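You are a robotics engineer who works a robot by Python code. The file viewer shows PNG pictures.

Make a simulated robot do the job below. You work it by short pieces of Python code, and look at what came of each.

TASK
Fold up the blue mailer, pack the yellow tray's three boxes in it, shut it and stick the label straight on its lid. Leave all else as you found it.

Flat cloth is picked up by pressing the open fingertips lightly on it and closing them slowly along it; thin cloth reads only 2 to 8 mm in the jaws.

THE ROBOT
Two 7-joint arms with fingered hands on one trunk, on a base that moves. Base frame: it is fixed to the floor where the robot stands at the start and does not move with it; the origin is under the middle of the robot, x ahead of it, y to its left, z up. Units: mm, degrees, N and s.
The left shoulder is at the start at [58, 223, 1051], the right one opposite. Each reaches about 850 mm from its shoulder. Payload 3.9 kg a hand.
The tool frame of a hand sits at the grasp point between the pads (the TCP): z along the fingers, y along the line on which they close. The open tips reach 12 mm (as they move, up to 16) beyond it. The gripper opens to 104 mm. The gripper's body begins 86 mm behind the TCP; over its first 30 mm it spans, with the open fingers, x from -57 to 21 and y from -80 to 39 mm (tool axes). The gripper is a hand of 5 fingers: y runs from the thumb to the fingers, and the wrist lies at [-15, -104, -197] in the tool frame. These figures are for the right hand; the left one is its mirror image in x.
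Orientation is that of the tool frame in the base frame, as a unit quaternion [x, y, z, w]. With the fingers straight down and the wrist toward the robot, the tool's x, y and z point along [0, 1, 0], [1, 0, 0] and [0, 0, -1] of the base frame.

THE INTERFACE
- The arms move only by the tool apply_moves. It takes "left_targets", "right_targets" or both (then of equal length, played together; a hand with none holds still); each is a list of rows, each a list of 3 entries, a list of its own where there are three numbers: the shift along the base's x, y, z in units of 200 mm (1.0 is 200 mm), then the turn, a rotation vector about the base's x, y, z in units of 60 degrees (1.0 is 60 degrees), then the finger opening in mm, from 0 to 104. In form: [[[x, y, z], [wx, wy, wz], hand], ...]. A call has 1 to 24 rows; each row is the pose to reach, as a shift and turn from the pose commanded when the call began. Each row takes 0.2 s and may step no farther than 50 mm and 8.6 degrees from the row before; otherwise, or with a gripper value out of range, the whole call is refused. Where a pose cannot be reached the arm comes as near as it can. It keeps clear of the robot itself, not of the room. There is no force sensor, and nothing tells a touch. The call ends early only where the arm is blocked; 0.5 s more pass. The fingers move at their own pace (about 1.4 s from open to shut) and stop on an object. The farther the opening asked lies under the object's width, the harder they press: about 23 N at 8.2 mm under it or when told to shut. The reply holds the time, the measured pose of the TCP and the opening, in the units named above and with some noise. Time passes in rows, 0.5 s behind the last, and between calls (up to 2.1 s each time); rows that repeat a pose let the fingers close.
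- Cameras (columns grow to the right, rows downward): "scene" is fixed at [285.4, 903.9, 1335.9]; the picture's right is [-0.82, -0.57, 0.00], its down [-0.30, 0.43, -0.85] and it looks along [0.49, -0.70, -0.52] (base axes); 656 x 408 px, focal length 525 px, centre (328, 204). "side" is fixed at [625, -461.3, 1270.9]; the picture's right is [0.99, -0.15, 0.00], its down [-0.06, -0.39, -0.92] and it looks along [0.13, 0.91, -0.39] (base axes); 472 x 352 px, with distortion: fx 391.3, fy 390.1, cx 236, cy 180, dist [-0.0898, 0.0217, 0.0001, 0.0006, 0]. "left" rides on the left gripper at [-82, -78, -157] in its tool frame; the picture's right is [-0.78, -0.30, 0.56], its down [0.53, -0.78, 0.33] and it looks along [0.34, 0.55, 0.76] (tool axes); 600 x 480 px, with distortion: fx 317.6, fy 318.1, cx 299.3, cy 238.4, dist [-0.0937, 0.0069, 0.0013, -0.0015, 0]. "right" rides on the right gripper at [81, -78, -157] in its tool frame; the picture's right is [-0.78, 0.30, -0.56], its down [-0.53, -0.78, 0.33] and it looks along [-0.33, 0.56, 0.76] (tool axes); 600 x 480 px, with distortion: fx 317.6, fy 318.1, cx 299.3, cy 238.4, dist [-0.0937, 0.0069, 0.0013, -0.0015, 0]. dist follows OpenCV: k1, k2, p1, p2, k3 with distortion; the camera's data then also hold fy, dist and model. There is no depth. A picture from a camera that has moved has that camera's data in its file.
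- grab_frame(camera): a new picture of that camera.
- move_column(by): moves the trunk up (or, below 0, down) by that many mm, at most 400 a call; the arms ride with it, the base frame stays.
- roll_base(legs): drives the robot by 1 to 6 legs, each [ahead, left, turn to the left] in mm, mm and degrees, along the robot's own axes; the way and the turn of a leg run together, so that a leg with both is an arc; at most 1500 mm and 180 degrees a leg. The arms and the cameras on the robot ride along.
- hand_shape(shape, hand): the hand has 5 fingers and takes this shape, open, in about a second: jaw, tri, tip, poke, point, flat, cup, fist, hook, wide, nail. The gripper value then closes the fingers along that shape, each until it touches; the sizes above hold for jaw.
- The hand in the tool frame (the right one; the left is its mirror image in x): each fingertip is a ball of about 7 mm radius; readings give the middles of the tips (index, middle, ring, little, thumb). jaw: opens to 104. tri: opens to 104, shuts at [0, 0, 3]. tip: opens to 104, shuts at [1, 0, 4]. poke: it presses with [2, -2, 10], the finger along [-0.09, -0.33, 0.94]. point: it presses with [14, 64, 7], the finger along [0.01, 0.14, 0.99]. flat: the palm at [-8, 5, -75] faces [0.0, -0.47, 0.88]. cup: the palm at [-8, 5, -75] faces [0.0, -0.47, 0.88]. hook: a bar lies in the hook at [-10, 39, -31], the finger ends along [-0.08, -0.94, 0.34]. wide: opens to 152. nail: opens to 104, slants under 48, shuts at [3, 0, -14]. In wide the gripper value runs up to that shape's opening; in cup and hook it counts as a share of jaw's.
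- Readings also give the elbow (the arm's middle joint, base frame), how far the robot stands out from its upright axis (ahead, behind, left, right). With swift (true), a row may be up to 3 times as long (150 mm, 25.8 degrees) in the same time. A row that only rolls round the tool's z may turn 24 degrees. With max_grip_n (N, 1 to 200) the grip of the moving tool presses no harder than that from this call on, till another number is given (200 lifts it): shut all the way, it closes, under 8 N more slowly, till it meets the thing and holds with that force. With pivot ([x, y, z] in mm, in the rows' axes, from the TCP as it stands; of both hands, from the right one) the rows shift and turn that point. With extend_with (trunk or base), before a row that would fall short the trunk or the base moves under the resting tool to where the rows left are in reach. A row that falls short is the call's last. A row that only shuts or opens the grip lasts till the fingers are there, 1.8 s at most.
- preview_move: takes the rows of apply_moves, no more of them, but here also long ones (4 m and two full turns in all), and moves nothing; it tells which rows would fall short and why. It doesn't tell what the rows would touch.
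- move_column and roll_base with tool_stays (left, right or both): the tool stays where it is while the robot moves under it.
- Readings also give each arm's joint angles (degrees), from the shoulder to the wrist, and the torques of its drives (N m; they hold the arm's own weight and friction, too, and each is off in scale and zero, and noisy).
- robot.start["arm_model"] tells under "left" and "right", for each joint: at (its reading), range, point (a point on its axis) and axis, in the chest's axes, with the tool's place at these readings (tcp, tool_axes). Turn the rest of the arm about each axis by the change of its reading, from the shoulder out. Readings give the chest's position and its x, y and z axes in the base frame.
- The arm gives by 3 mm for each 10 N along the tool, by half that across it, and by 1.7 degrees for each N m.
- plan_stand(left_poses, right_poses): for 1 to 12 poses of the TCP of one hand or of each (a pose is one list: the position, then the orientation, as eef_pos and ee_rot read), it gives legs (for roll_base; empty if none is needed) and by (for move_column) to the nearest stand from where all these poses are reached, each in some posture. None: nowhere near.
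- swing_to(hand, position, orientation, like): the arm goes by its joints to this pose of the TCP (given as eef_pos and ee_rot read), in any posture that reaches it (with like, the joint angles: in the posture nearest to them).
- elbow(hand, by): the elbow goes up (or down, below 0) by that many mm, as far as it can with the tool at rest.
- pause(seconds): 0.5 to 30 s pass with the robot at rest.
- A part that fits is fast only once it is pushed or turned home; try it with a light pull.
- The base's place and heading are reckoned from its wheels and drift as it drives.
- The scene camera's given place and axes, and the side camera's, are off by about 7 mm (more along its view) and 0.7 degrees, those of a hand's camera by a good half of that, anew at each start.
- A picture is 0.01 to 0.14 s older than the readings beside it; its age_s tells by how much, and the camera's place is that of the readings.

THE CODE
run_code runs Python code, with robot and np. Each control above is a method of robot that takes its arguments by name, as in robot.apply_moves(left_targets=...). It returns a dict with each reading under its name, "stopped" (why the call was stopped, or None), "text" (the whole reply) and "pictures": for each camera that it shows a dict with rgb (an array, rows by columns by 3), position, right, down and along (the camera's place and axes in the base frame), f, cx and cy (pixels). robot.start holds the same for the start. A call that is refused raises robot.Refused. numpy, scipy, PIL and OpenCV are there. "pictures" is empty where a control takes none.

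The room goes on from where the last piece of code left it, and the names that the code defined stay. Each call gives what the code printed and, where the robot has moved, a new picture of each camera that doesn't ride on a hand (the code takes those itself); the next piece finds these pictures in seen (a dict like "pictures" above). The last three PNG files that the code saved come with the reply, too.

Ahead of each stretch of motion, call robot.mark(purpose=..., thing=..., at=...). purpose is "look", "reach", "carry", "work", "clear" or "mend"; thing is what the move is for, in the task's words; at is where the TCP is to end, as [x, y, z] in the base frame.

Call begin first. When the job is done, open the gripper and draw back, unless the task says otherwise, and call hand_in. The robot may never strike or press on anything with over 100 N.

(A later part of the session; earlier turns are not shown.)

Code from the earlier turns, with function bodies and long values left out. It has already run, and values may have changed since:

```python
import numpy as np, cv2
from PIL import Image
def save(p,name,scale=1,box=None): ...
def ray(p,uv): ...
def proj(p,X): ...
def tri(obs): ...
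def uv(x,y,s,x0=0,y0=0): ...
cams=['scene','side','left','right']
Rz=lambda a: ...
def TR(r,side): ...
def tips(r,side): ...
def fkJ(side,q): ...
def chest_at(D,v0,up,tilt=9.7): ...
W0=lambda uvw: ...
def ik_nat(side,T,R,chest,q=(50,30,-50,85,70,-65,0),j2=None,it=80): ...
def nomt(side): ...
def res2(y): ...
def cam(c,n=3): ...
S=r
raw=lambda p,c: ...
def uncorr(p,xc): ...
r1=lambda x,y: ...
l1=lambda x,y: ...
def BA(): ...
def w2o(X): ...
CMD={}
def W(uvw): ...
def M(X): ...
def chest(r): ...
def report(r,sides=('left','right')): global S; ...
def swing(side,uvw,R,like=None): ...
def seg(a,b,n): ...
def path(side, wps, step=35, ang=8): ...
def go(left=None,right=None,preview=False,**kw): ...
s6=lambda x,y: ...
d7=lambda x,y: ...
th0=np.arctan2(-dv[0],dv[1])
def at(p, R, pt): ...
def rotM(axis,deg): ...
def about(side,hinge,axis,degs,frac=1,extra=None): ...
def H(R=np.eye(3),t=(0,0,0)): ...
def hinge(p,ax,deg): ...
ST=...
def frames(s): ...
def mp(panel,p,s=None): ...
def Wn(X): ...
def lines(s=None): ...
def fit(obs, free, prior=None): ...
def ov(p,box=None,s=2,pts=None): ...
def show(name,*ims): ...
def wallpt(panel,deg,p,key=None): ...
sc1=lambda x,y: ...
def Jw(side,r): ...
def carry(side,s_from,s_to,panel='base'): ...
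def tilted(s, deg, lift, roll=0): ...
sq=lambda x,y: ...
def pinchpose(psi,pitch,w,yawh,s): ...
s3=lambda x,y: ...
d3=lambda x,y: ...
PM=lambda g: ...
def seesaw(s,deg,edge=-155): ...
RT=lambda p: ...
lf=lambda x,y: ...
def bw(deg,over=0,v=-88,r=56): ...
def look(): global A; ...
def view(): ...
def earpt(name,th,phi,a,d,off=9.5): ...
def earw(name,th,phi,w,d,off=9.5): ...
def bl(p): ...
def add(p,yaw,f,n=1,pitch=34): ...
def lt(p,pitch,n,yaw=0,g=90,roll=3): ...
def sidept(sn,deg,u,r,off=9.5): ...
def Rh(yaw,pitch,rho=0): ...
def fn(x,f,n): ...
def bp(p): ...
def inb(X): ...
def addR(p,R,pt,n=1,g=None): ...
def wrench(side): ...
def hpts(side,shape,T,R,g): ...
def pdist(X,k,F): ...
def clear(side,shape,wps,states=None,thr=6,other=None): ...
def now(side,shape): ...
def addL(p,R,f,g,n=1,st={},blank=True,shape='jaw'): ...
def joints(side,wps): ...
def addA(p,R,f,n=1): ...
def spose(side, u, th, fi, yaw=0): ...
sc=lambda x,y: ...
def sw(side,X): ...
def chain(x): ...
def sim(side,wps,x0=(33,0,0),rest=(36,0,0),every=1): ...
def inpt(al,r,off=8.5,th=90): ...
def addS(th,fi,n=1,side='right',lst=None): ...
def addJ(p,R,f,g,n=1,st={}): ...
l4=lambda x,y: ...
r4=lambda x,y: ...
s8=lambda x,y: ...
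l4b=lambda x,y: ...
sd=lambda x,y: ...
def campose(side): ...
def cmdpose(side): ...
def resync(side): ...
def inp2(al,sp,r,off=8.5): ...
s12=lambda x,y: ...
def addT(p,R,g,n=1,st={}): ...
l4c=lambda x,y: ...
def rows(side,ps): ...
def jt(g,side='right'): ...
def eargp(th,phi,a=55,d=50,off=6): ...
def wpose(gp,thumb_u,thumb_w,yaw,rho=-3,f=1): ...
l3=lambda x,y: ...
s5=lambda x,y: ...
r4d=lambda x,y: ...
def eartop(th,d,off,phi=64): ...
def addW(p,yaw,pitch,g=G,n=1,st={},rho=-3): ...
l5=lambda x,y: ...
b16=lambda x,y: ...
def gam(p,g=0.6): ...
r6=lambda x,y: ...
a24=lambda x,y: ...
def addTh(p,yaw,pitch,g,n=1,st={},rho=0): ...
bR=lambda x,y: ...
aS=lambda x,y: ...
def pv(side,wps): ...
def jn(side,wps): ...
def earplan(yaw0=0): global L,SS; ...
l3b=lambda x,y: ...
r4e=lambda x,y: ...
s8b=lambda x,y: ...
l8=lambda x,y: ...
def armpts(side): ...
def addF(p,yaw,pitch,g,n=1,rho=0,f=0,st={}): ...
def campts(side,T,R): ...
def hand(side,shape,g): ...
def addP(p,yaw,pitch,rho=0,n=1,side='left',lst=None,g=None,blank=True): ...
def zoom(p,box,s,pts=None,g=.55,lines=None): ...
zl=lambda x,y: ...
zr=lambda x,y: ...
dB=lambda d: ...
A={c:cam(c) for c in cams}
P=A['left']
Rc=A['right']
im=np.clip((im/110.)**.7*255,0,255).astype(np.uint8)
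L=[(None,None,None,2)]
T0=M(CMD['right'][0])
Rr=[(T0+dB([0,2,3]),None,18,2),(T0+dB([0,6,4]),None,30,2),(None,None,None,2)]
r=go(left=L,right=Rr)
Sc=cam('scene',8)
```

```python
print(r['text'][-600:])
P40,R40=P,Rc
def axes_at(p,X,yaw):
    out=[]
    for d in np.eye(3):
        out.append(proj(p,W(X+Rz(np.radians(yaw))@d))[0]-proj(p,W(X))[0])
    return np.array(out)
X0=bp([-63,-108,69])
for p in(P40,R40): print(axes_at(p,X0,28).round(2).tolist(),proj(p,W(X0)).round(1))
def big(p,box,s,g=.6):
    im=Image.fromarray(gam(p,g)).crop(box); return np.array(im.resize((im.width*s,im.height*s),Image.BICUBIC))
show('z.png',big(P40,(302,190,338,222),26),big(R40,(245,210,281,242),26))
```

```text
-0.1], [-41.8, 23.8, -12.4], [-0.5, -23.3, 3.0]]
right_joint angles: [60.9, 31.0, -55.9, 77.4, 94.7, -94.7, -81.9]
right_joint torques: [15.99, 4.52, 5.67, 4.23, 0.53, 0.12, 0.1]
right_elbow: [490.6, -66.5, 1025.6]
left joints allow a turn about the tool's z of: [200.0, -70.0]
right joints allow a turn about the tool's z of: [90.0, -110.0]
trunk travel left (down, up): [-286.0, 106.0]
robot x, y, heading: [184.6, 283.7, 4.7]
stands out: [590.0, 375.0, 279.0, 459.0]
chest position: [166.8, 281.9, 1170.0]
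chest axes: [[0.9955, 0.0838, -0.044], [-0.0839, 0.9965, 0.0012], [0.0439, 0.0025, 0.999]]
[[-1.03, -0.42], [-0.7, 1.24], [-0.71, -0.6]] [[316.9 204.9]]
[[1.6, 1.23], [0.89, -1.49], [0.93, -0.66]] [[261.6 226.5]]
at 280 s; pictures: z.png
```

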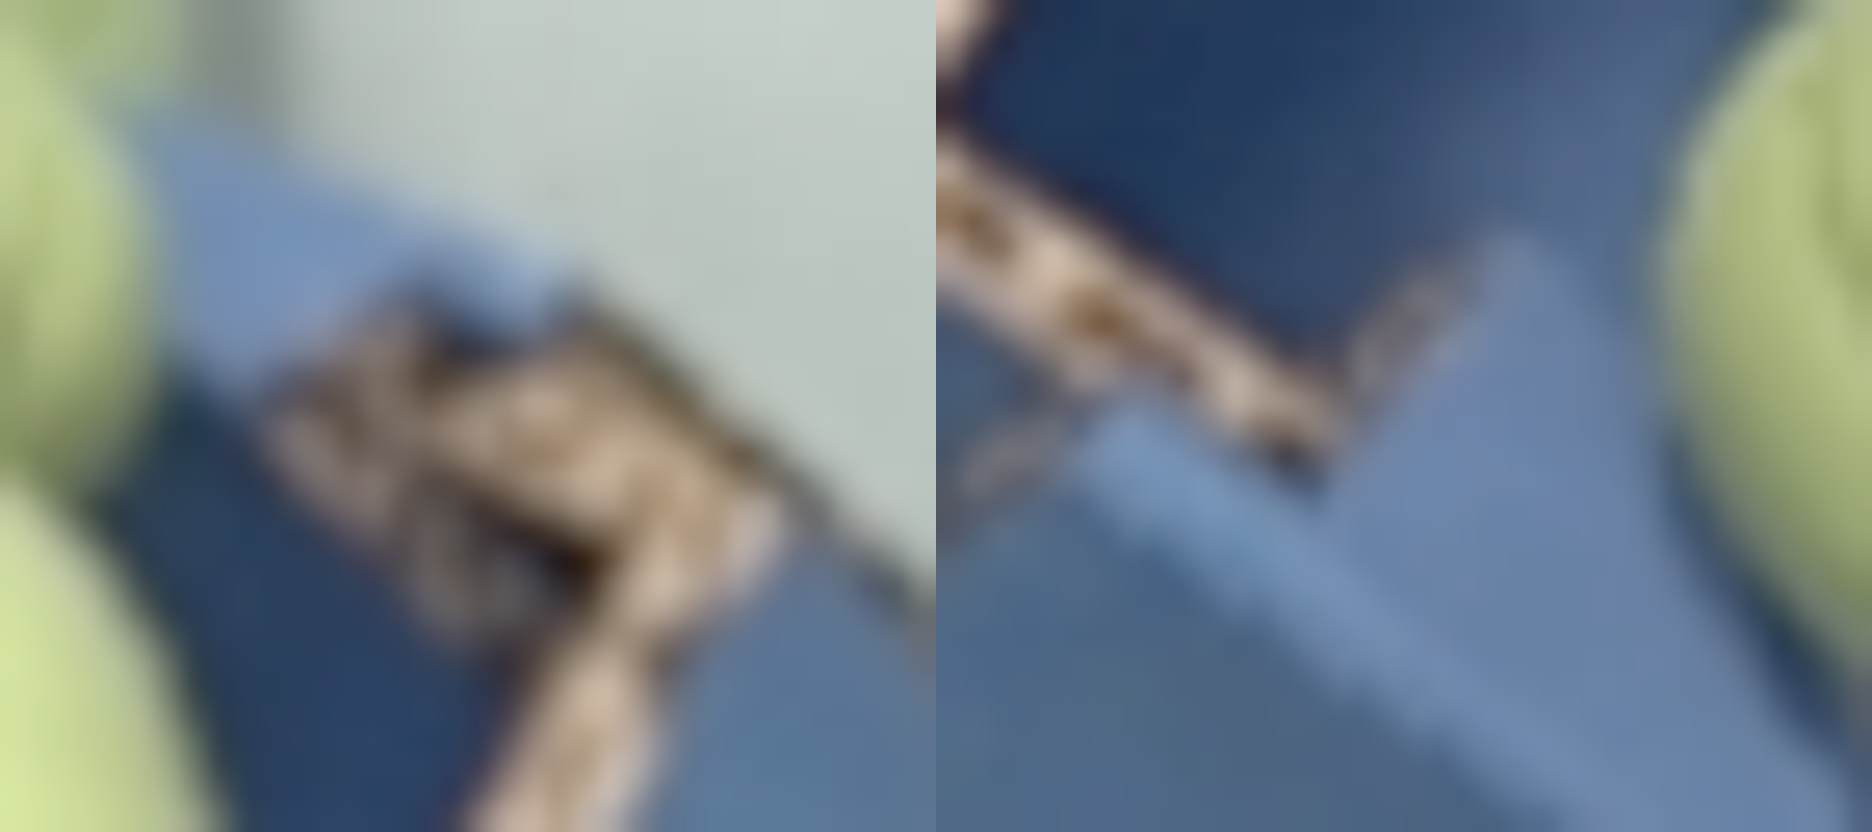

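```python
P=A['left']; Rc=A['right']; Sc=A['scene']; Sd=A['side']; l7=lambda x,y:np.array(uv(x-1040,y,7,260,170)); s8=lambda x,y:np.array(uv(x,y,8,320,170))
obs=[(P,l7(1866,388),'outR',(-68,-107,-2)),(P,l7(1737,262),'front',(-134,-104.5,-2)),(P,b16(478,508),'front',(-134,-11,-1)),(P,b16(452,552),'front',(-134,11,-1)),
(Rc,bR(1282,432),'outR',(-68,-107,-2)),(Rc,bR(1325,357),'front',(-134,-104.5,-2)),(Sd,aS(1326,683),'outR',(-68,-107,-2)),(Sd,aS(1524,592),'outR',(68,-107,-2)),(Sc,a24(510,767),'inL',(60,248)),(Sc,a24(746,770),'inL',(-60,248)),(Sc,a24(665,581),'base',(-35,101.7)),(Sc,a24(481,498),'back',(135.5,104.5)),(Sd,aS(1340,184),'lid',(264,97)),(Sc,a24(585,537),'earLB',(116.5,166.7,-1))]
fit(obs,['u','v','yaw','front','back','earLB']); yB=ST['yaw']
X,e=tri([(P,l7(1487,455)),(Sc,s8(570,348))]); print('front tab back end',inb(M(X)).round(1),e)
def onu(p,px,u0):
    o,v=ray(p,px); o=inb(M(o))[0]; v=Rz(th0+np.radians(yB)).T@v; return (o+v*(u0-o[0])/v[0]).round(1)
print(onu(P,l7(1487,455),-24),onu(P,l7(1603,210),-64),onu(P,l7(1632,190),-64),onu(P,l7(1678,200),-68))
print(inb(M(tips(S,'right'))).round(1).tolist(), inb(M(tips(S,'left')))[0].round(1))
show('z.png',big(P,(315,185,385,250),13),big(Rc,(225,205,285,265),14))
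```

```text
{'u': -53.2, 'v': -45.2, 'yaw': 28.4, 'front': 83.2, 'back': 81.7, 'earLB': 69.9} res [[0.3, 1.6], [-1.4, 3.3], [0.4, 0.5], [3.2, -2.2], [-1.0, 1.3], [0.1, 0.5], [0.9, 0.1], [-0.4, -0.8], [-0.1, 0.5], [-1.3, 1.2], [0.3, 2.0], [0.5, 0.0], [0.7, -0.2], [0.4, 0.2]]
front tab back end [[-23.6 -78.6   8. ]] [0.5, 0.5]
[-24.  -78.7   9.5] [ -64.  -105.7   73. ] [ -64.  -109.6   69.7] [ -68.  -111.    66.6]
[[-24.1, -75.6, 33.6], [-5.6, -72.5, 33.1], [10.2, -75.7, 37.7], [24.4, -72.4, 50.0], [-13.7, -122.6, 36.2]] [-55.1 -85.8 108.3]
at 280 s; pictures: z.png
```

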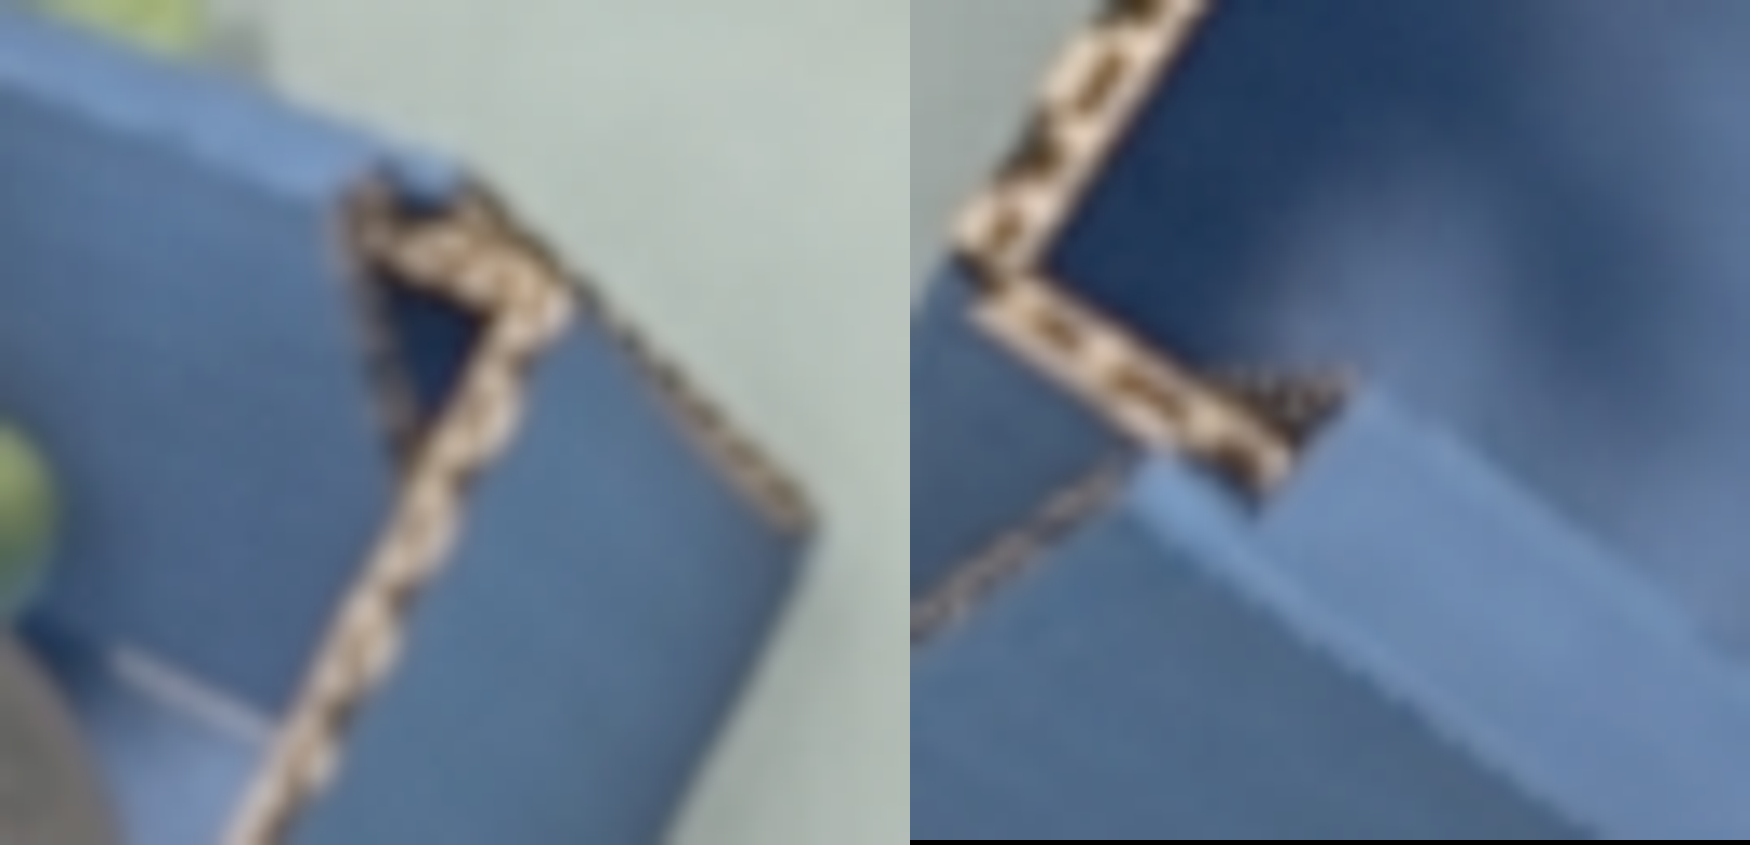

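```python
Rr=[(bp([-13,-101,26]),Rh(yB+92,0),24,2),(bp([-13,-103.5,18]),Rh(yB+91,4),8,2),(bp([-13,-104.5,17]),Rh(yB+91,4),0,2),(None,None,0,1)]
clear('right','jaw',Rr,None,thr=4); go(right=Rr,preview=True)
robot.mark(purpose='mend',thing='blue mailer: press the right inner wall out against the ears again',at=W(Rr[2][0]).tolist())
r=go(right=Rr,max_grip_n=9); print(inb(M(tips(S,'right'))).round(1).tolist(),S['right_fingertips']); wrench('right')
look(); Sc=cam('scene',10); show('z.png',zoom(Sc,(335,185,425,235),12,g=.45),zoom(A['left'],(300,180,385,255),9))
```

```text
0 wp 0 {'inR': (-0.8, 'i2')}
1 wp 0 {'inR': (-4.0, 'i2')}
2 wp 1 {'outR': (1.6, 't2'), 'inR': (-7.9, 'i2')}
3 wp 1 {'earRF': (1.3, 't2'), 'outR': (-1.2, 't2'), 'inR': (-8.0, 'i2')}
4 wp 2 {'earRF': (-0.2, 't2'), 'outR': (-2.7, 't2'), 'inR': (-8.1, 'm2'), 'earRB': (3.9, 'r2')}
5 wp 2 {'earRF': (-1.7, 't2'), 'earRB': (1.5, 'r2'), 'outR': (-4.2, 't2'), 'inR': (-8.3, 'i2')}
6 wp 3 {'earRF': (-1.7, 't2'), 'earRB': (1.5, 'r2'), 'outR': (-4.2, 't2'), 'inR': (-8.1, 'i2')}
7 rows: every row is in reach
right fingertips at the last pose, as now bent (base frame): [[647.0, 193.0, 836.0], [660.0, 204.0, 838.0], [675.0, 210.0, 840.0], [687.0, 220.0, 853.0], [673.0, 166.0, 836.0]]
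left tcp [-123.11 -128.1   112.41] err [-0.55  1.17  0.33] 0.3deg g 96.1 q [  84.   -3.  -89.  105.   50. -100.  100.] tq [16.37, -1.63, 6.92, 0.72, -0.52, 0.02, -0.19]
   tips [[-61.1, -146.9, 108.1], [-124.4, -118.5, 170.6], [-126.2, -102.1, 175.0], [-124.7, -90.8, 180.2], [-91.6, -148.6, 137.2]]
right tcp [ -15.6  -143.21   21.51] err [-0.66  0.08  4.51] 0.2deg g 19.5 q [ 58.  30. -54.  71.  98. -94. -86.] tq [12.23, 3.81, 2.91, 3.23, 0.01, 0.12, 0.15]
   tips [[-29.6, -132.4, 19.0], [-14.5, -123.4, 19.5], [1.3, -115.6, 24.2], [14.3, -109.4, 34.6], [-9.9, -153.7, 18.5]]
  >> right joints allow a turn about the tool's z of: [100.0, -100.0]
[[-20.7, -88.0, 19.0], [-3.2, -87.2, 19.5], [14.4, -87.9, 24.2], [28.8, -88.6, 34.6], [-13.5, -116.0, 18.5]] [[6.8, 16.1, 3.6], [-10.7, 16.5, 3.2], [-28.3, 15.8, -1.6], [-42.7, 15.5, -12.0], [0.2, -12.1, 2.2]]
right rot [-0.03 -0.05  0.2 ] M [-0.02 -0.03  0.12] F [-4.9  1.4 15.2]
at 282 s; pictures: scene, side, a.png, b.png, z.png
```

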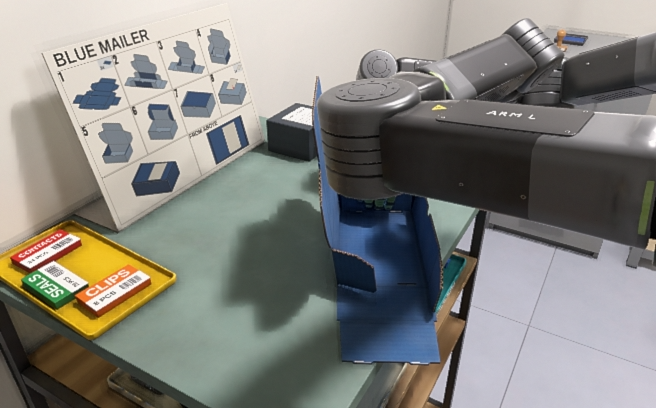

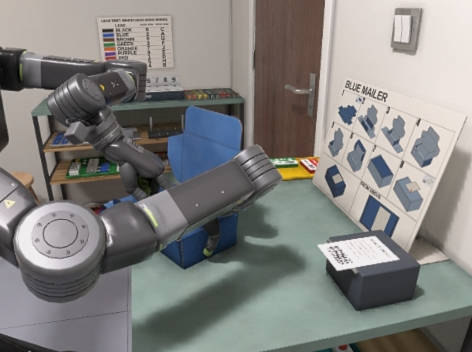

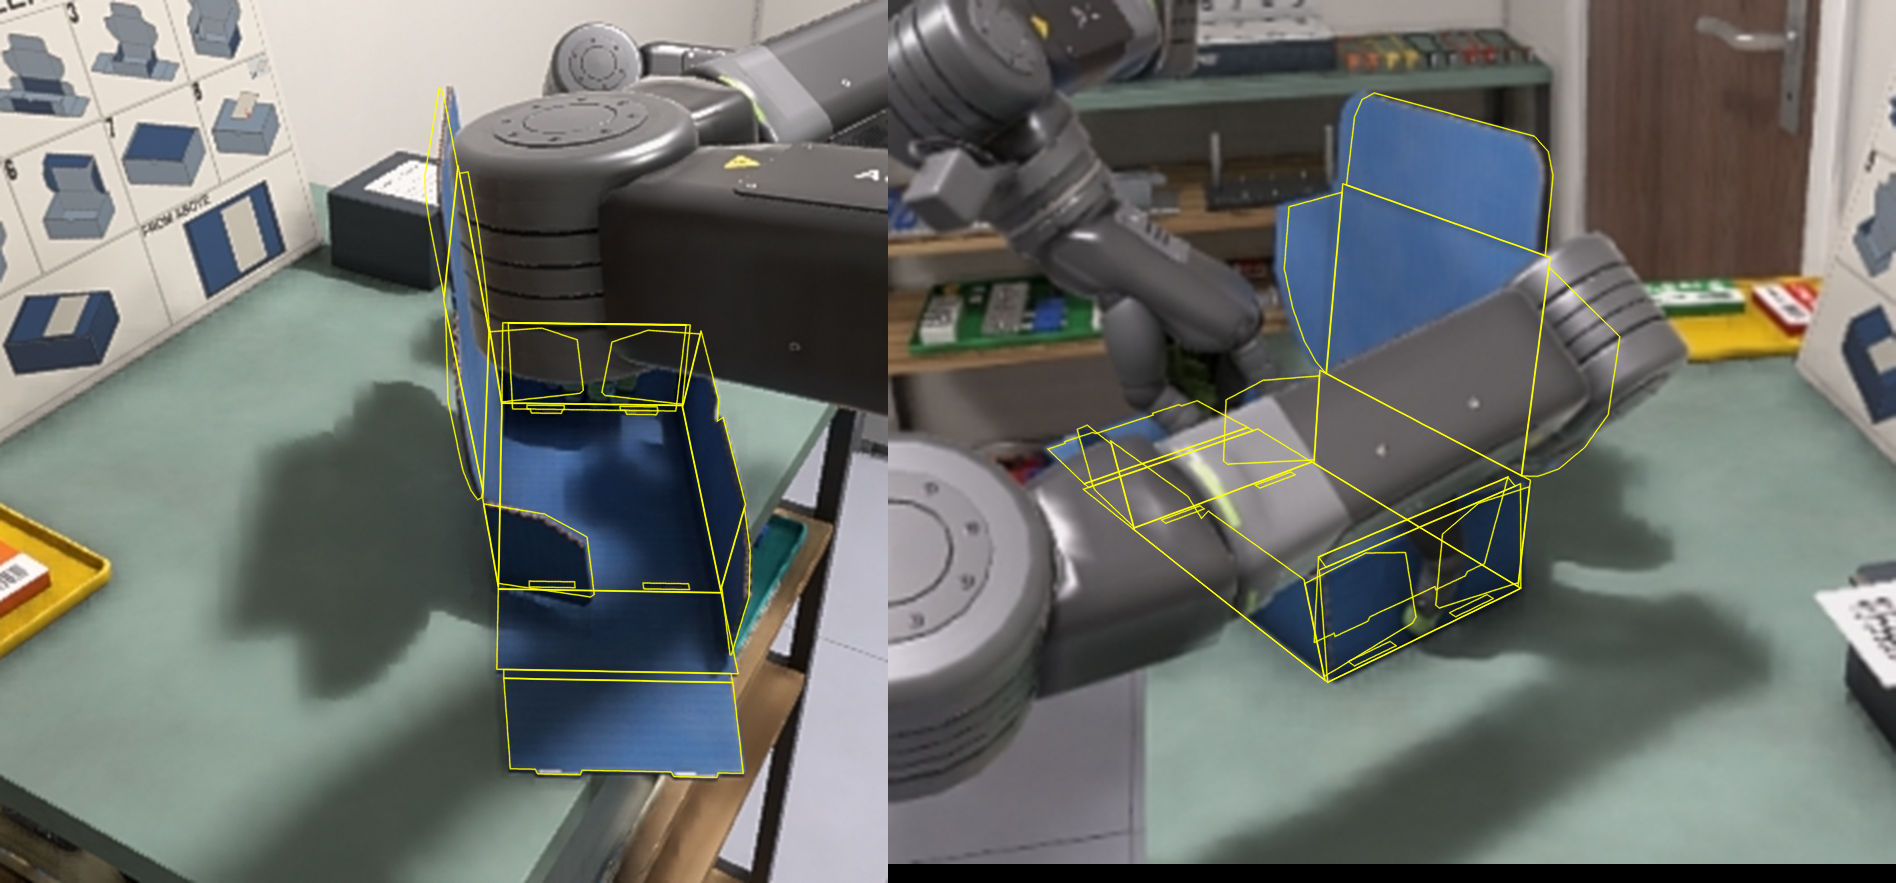

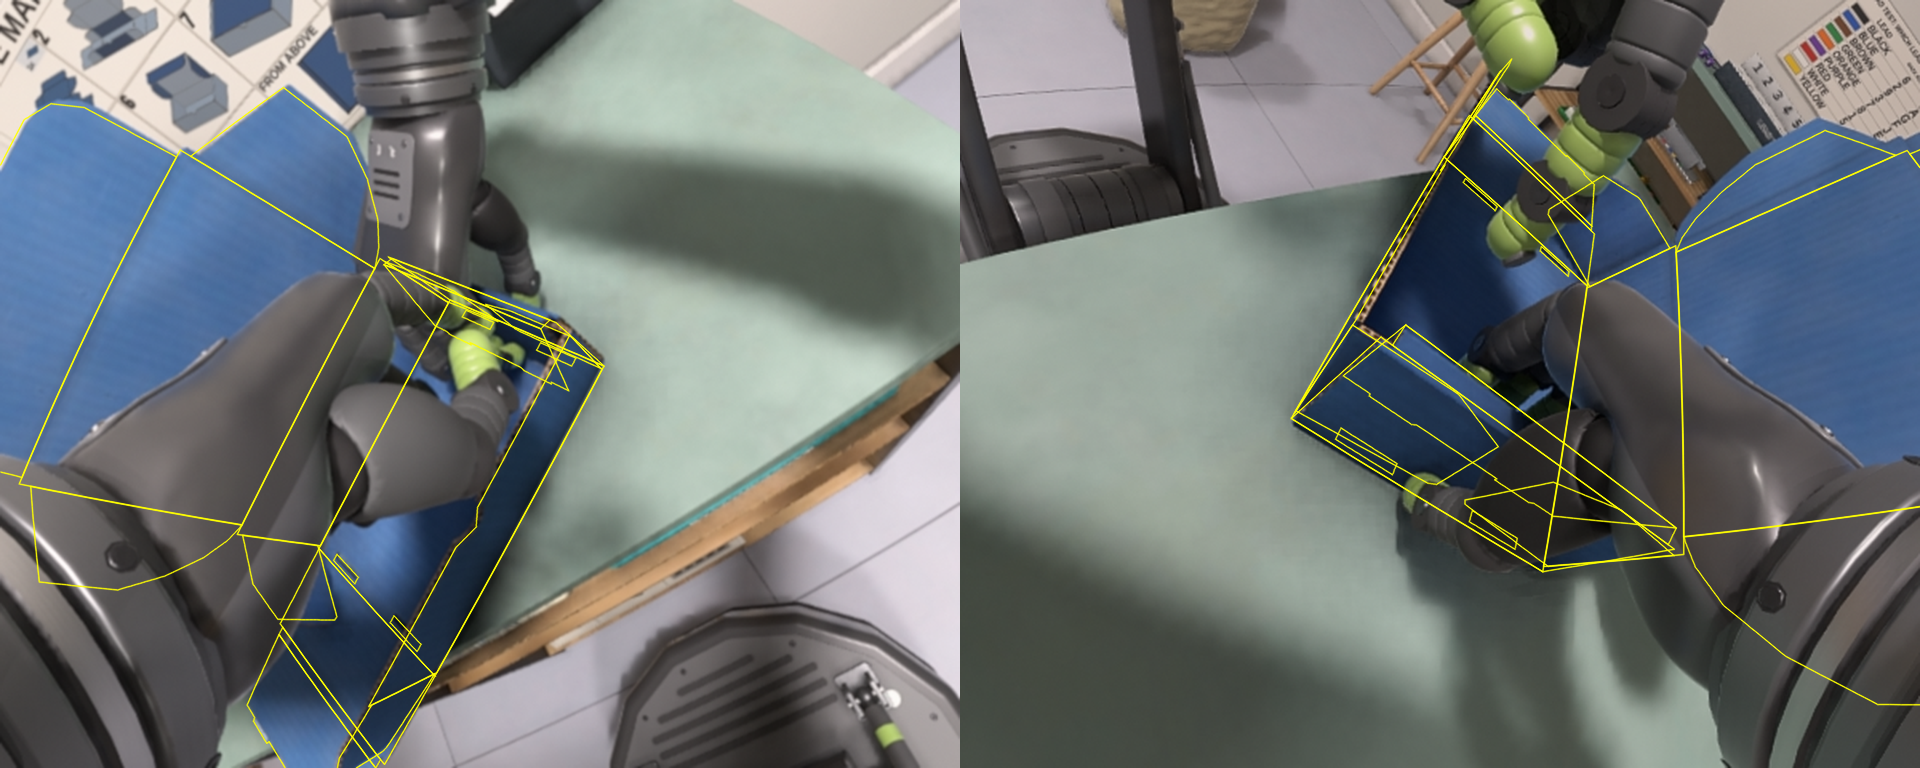

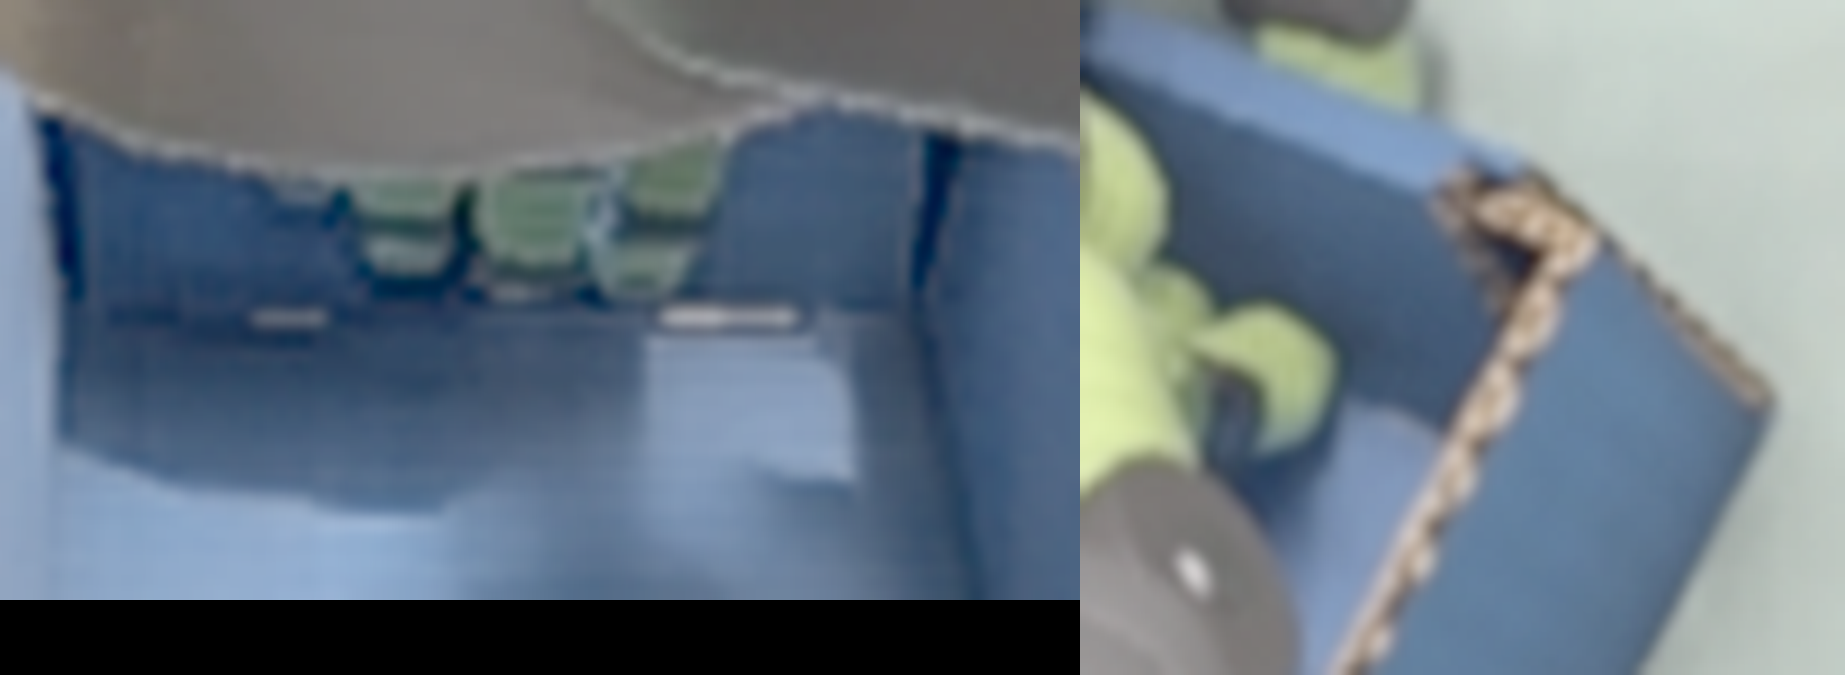

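```python
P=A['left']; l9=lambda x,y:np.array(uv(x-1080,y,9,300,180)); print(onu(P,l9(1345,400),-24),onu(P,l9(1432,200),-64),onu(P,l9(1468,165),-64))
Rr=[(bp([-13,-104.5,20]),Rh(yB+91,12),0,3),(None,None,0,2)]
go(right=Rr,preview=True)
robot.mark(purpose='work',thing='blue mailer: press the right inner wall out against the ears',at=W(Rr[0][0]).tolist())
r=go(right=Rr,max_grip_n=17); print(inb(M(tips(S,'right'))).round(1).tolist(),S['right_fingertips']); wrench('right')
A={c:cam(c) for c in cams}; Sc=cam('scene',10); show('z.png',zoom(Sc,(335,185,425,235),12,g=.45),zoom(A['left'],(300,180,385,255),9))
```

```text
[-24.  -90.4   9.4] [ -64.  -103.4   73. ] [ -64.  -107.8   70.6]
5 rows: every row is in reach
right fingertips at the last pose, as now bent (base frame): [[650.0, 189.0, 842.0], [663.0, 200.0, 843.0], [678.0, 208.0, 846.0], [692.0, 215.0, 857.0], [670.0, 170.0, 838.0]]
left tcp [-122.91 -128.11  112.51] err [-0.35  1.15  0.43] 0.3deg g 96.1 q [  84.   -3.  -89.  105.   50. -100.  100.] tq [15.96, -1.47, 6.94, 0.72, -0.51, 0.06, -0.16]
   tips [[-60.9, -146.9, 108.2], [-124.2, -118.5, 170.7], [-126.0, -102.2, 175.1], [-124.5, -90.8, 180.3], [-91.4, -148.6, 137.3]]
right tcp [ -14.56 -142.69   20.51] err [0.39 0.59 0.51] 0.5deg g 17.8 q [ 57.  29. -51.  66. 103. -96. -91.] tq [16.54, 3.33, 4.83, 5.52, 0.89, 0.13, 0.23]
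   tips [[-28.6, -131.7, 20.2], [-12.5, -124.1, 20.5], [1.8, -117.7, 24.4], [16.8, -112.8, 36.6], [-11.1, -150.6, 17.8]]
  >> right joints allow a turn about the tool's z of: [110.0, -90.0]
[[-19.5, -87.8, 20.2], [-1.7, -88.8, 20.5], [13.9, -90.0, 24.4], [29.4, -92.8, 36.6], [-13.1, -112.7, 17.8]] [[6.8, 16.1, 3.6], [-11.0, 14.8, 3.1], [-26.6, 14.1, -1.0], [-42.1, 13.5, -13.5], [0.9, -8.9, 0.9]]
right rot [-0.24 -0.4   0.21] M [-0.14 -0.24  0.12] F [2.5 4.2 2. ]
at 283 s; pictures: scene, side, z.png
```

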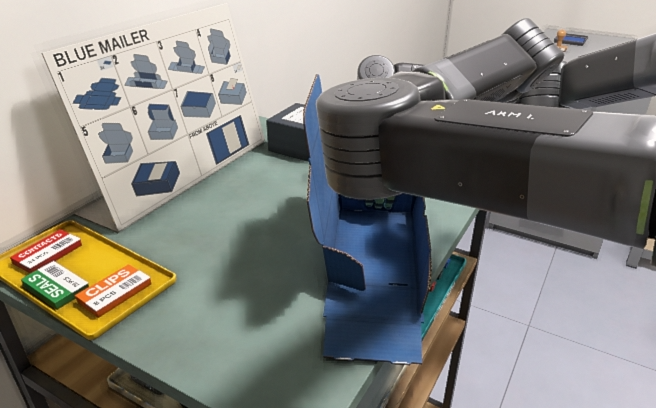

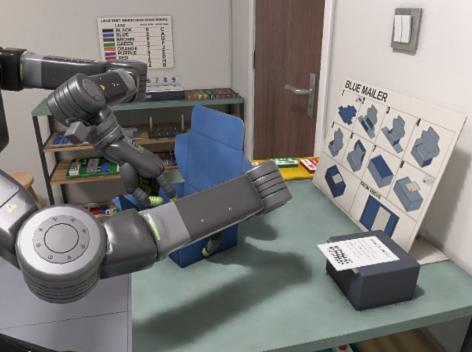

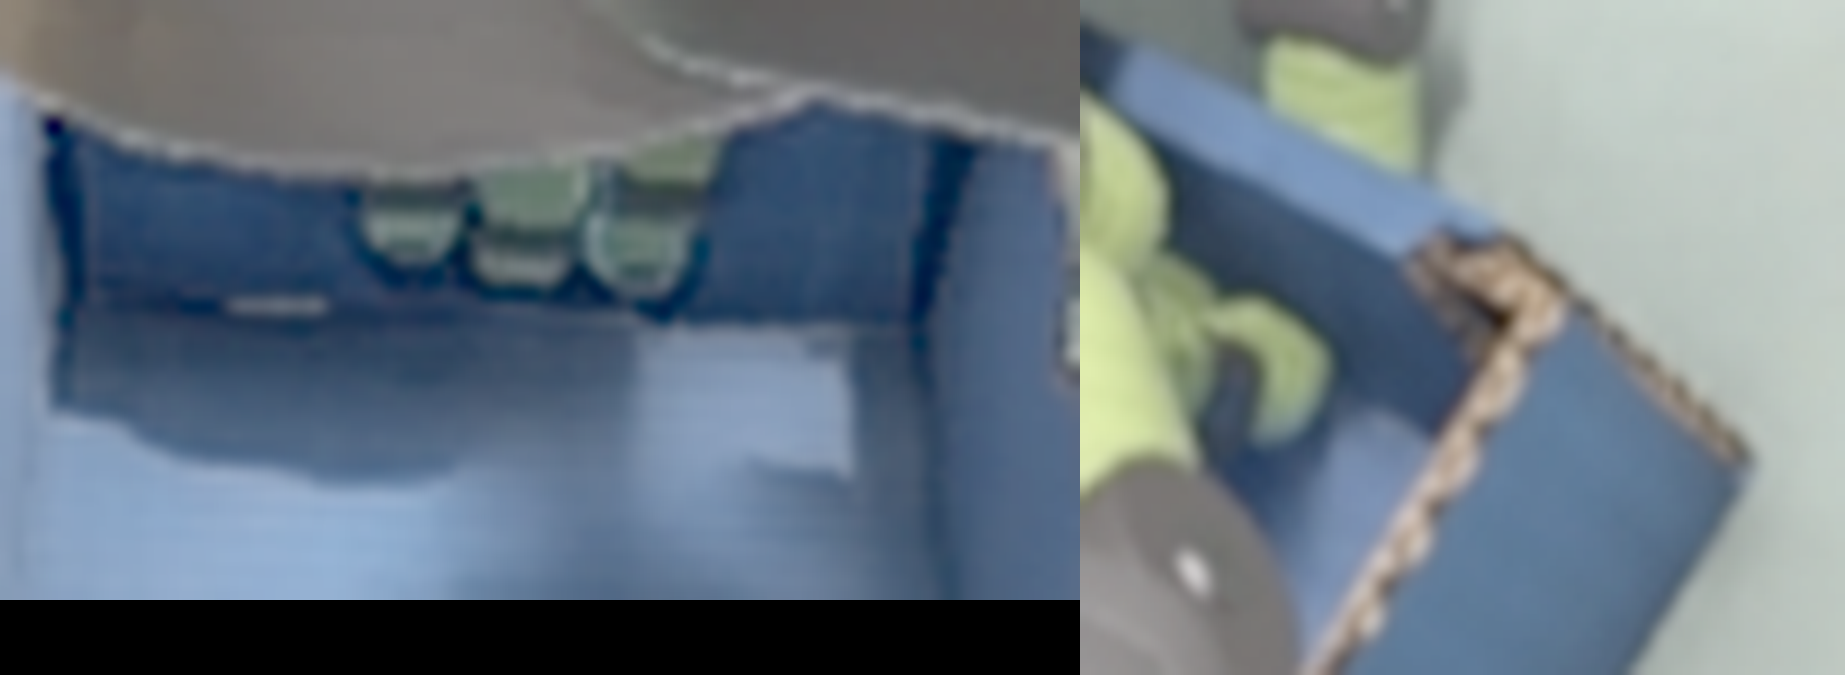

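```python
view(); P=A['left']; Rc=A['right']; Sc=A['scene']; Sd=A['side']
P=cam('left',8)
show('z.png',big(P,(310,190,385,255),14,.45),big(Rc,(215,170,300,250),10))
```

```text
at 283 s; pictures: a.png, b.png, z.png
```

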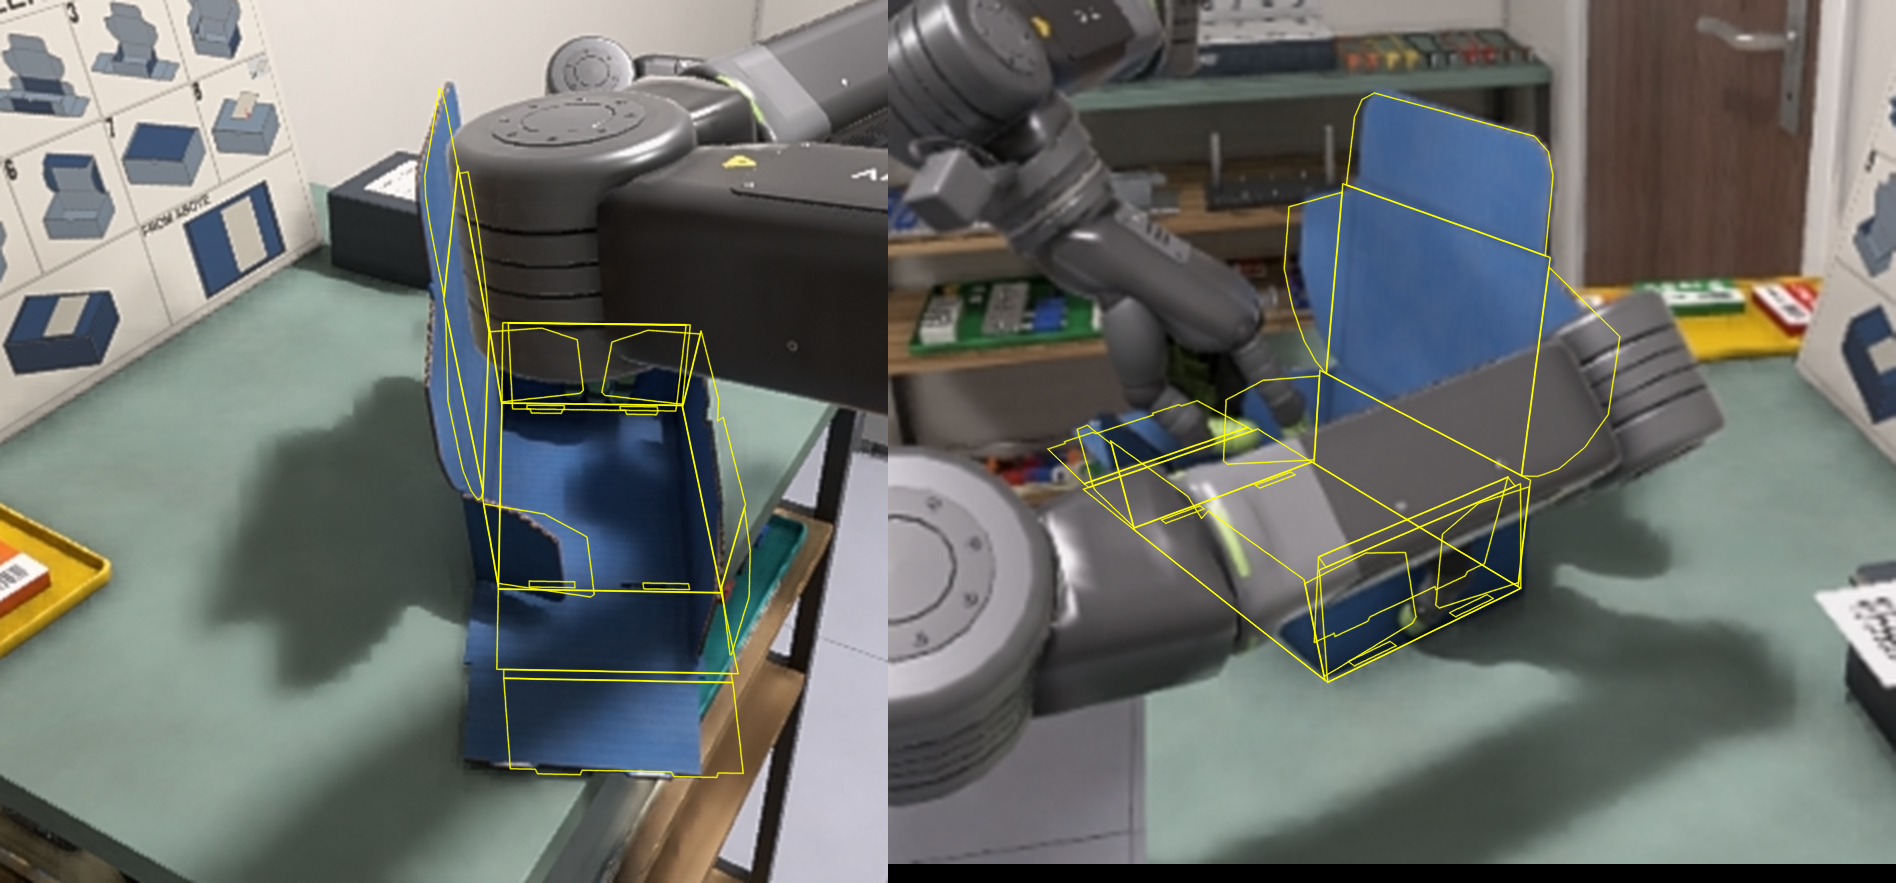

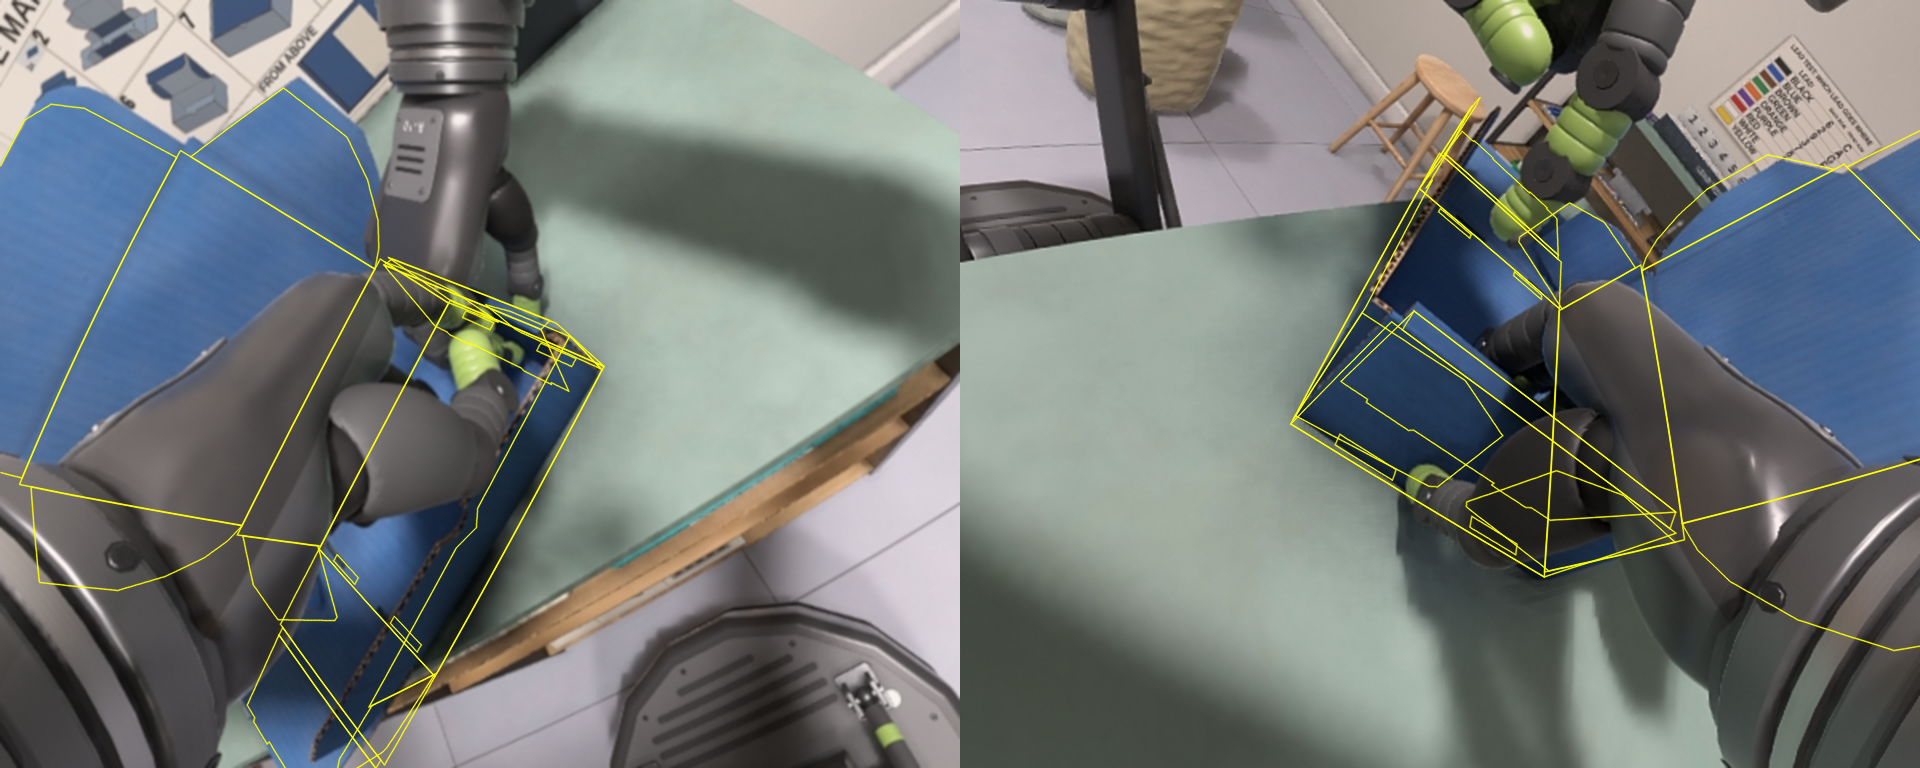

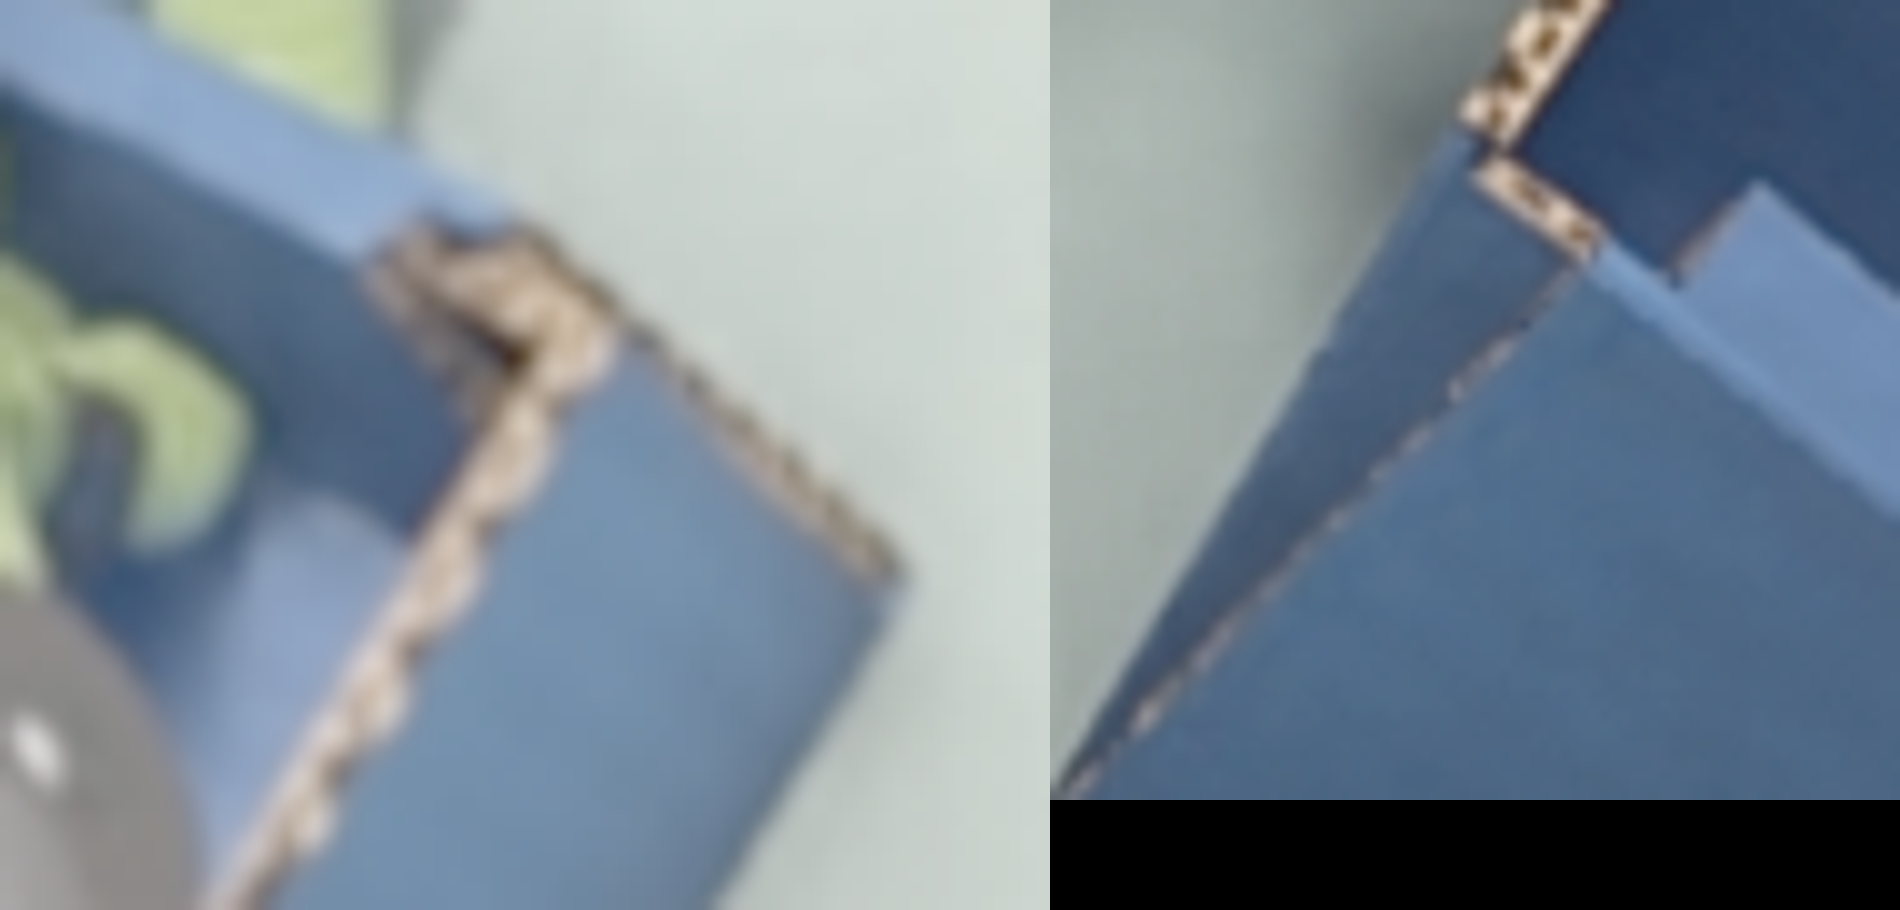

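```python
l14=lambda x,y:np.array(uv(x,y,14,310,190)); r10=lambda x,y:np.array(uv(x-1050,y,10,215,170))
obs=[(P,l14(912,578),'outR',(-68,-107,-2)),(P,l14(622,325),'front',(-134,-104.5,-2)),(P,l14(520,212),'outR',(-68,-176,-2)),(P,b16(466,502),'front',(-134,-11,-1)),(P,b16(440,545),'front',(-134,11,-1)),(P,b16(314,755),'earLF',(-116.5,166.7,-1)),
(Rc,r10(1455,125),'front',(-134,-104.5,-2)),(Rc,r10(1588,265),'outR',(-68,-176,-2)),(Rc,bR(1297,413),'outR',(-68,-107,-2)),(Sd,aS(1522,596),'outR',(68,-107,-2)),(Sc,a24(463,761),'inL',(60,248)),(Sc,a24(699,772),'inL',(-60,248)),(Sc,a24(644,585),'base',(-35,101.7)),(Sc,a24(463,493),'back',(135.5,104.5))]
fit(obs,['u','v','yaw','front','back','w','roll','outR']); yB=ST['yaw']
def onw(p,px,w0):
    o,v=ray(p,px); B=frames(ST)['base']; o=inb(M(o))[0]; v=B[:3,:3].T@Rz(th0).T@v; return (o+v*(w0-o[2])/v[2]).round(1)
for nm,a,b in(('spine inner corner',(355,265),(1758,178)),('spine outer corner',(422,212),(1678,292)),('outer wall top corner',(520,212),(1588,265)),('front top',(622,325),(1455,125))):
    X,e=tri([(P,l14(*a)),(Rc,r10(*b))]); print(nm,inb(M(X)).round(1),e)
print('foot',onw(P,l14(330,492),3),onw(P,l14(400,535),3),onw(P,l14(330,492),0),'corner',onw(P,l14(912,578),-1))
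print(inb(M(tips(S,'right'))).round(1).tolist())
```

```text
{'u': -46.9, 'v': -43.4, 'yaw': 24.3, 'front': 84.7, 'back': 83.5, 'w': 0.7, 'roll': -0.2, 'outR': 89.8} res [[2.2, -0.7], [-0.4, 1.7], [0.2, -1.2], [-2.0, 3.7], [-0.2, 0.1], [-0.1, 2.6], [0.1, 1.2], [0.9, -0.6], [-4.1, 2.5], [1.6, -0.9], [0.5, -1.2], [-1.2, 1.5], [-0.2, 0.3], [-0.0, -1.3]]
spine inner corner [[ -63.8 -101.2   72.7]] [0.3, 0.3]
spine outer corner [[ -63.2 -106.1   68.4]] [0.6, 0.6]
outer wall top corner [[ -67.9 -108.5   67.9]] [0.2, 0.2]
front top [[ -76.5 -105.7   67. ]] [0.1, 0.1]
foot [-24.9 -92.8   3. ] [-31.8 -92.6   3. ] [-22.9 -92.9   0. ] corner [ -65.9 -107.6   -1. ]
[[-19.6, -88.1, 19.1], [-1.8, -87.8, 19.4], [13.9, -87.9, 23.4], [29.5, -89.6, 35.6], [-11.5, -112.4, 16.7]]
at 283 s; pictures: none, as the robot has not moved
```

```python
T0,R0=CMD['right']; Rr=[(M(T0)+dB([0,0,.7]),Rh(28.4+91,15),0,2),(None,None,0,2)]
robot.mark(purpose='work',thing='blue mailer: press the right inner wall out against the ears',at=W(Rr[0][0]).tolist())
r=go(right=Rr,max_grip_n=200); print(inb(M(tips(S,'right'))).round(1).tolist(),S['right_fingertips']); wrench('right')
A={c:cam(c) for c in cams}; Sc=cam('scene',10); P=cam('left',6); Rc=A['right']; show('z.png',zoom(Sc,(335,185,425,235),12,g=.45),big(P,(310,190,385,255),11,.45))
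```

```text
left tcp [-123.02 -128.21  112.41] err [-0.46  1.06  0.33] 0.3deg g 96.1 q [  84.   -3.  -89.  105.   50. -100.  100.] tq [15.6, -1.32, 7.31, 0.67, -0.5, 0.07, -0.16]
   tips [[-61.0, -147.0, 108.1], [-124.3, -118.6, 170.6], [-126.1, -102.2, 175.0], [-124.6, -90.9, 180.2], [-91.6, -148.7, 137.2]]
right tcp [ -14.78 -142.98   20.81] err [0.17 0.31 0.11] 0.5deg g 15.3 q [ 57.  29. -50.  63. 105. -97. -93.] tq [17.19, 3.03, 4.76, 4.38, 0.99, 0.06, 0.1]
   tips [[-27.8, -131.4, 20.7], [-12.6, -125.1, 21.1], [2.2, -118.5, 24.0], [17.7, -114.9, 37.3], [-12.5, -149.4, 17.6]]
  >> right joints allow a turn about the tool's z of: [120.0, -90.0]
[[-18.8, -88.2, 19.6], [-2.4, -88.6, 20.0], [13.9, -88.7, 23.0], [29.5, -91.8, 36.3], [-12.3, -110.8, 16.5]] [[5.6, 15.9, 4.3], [-10.7, 14.1, 3.4], [-26.9, 13.3, 0.1], [-42.1, 12.3, -13.9], [1.2, -7.3, 1.4]]
right rot [-0.39 -0.17  0.22] M [-0.23 -0.1   0.13] F [1.1 2.1 0.5]
at 284 s; pictures: scene, side, z.png
```

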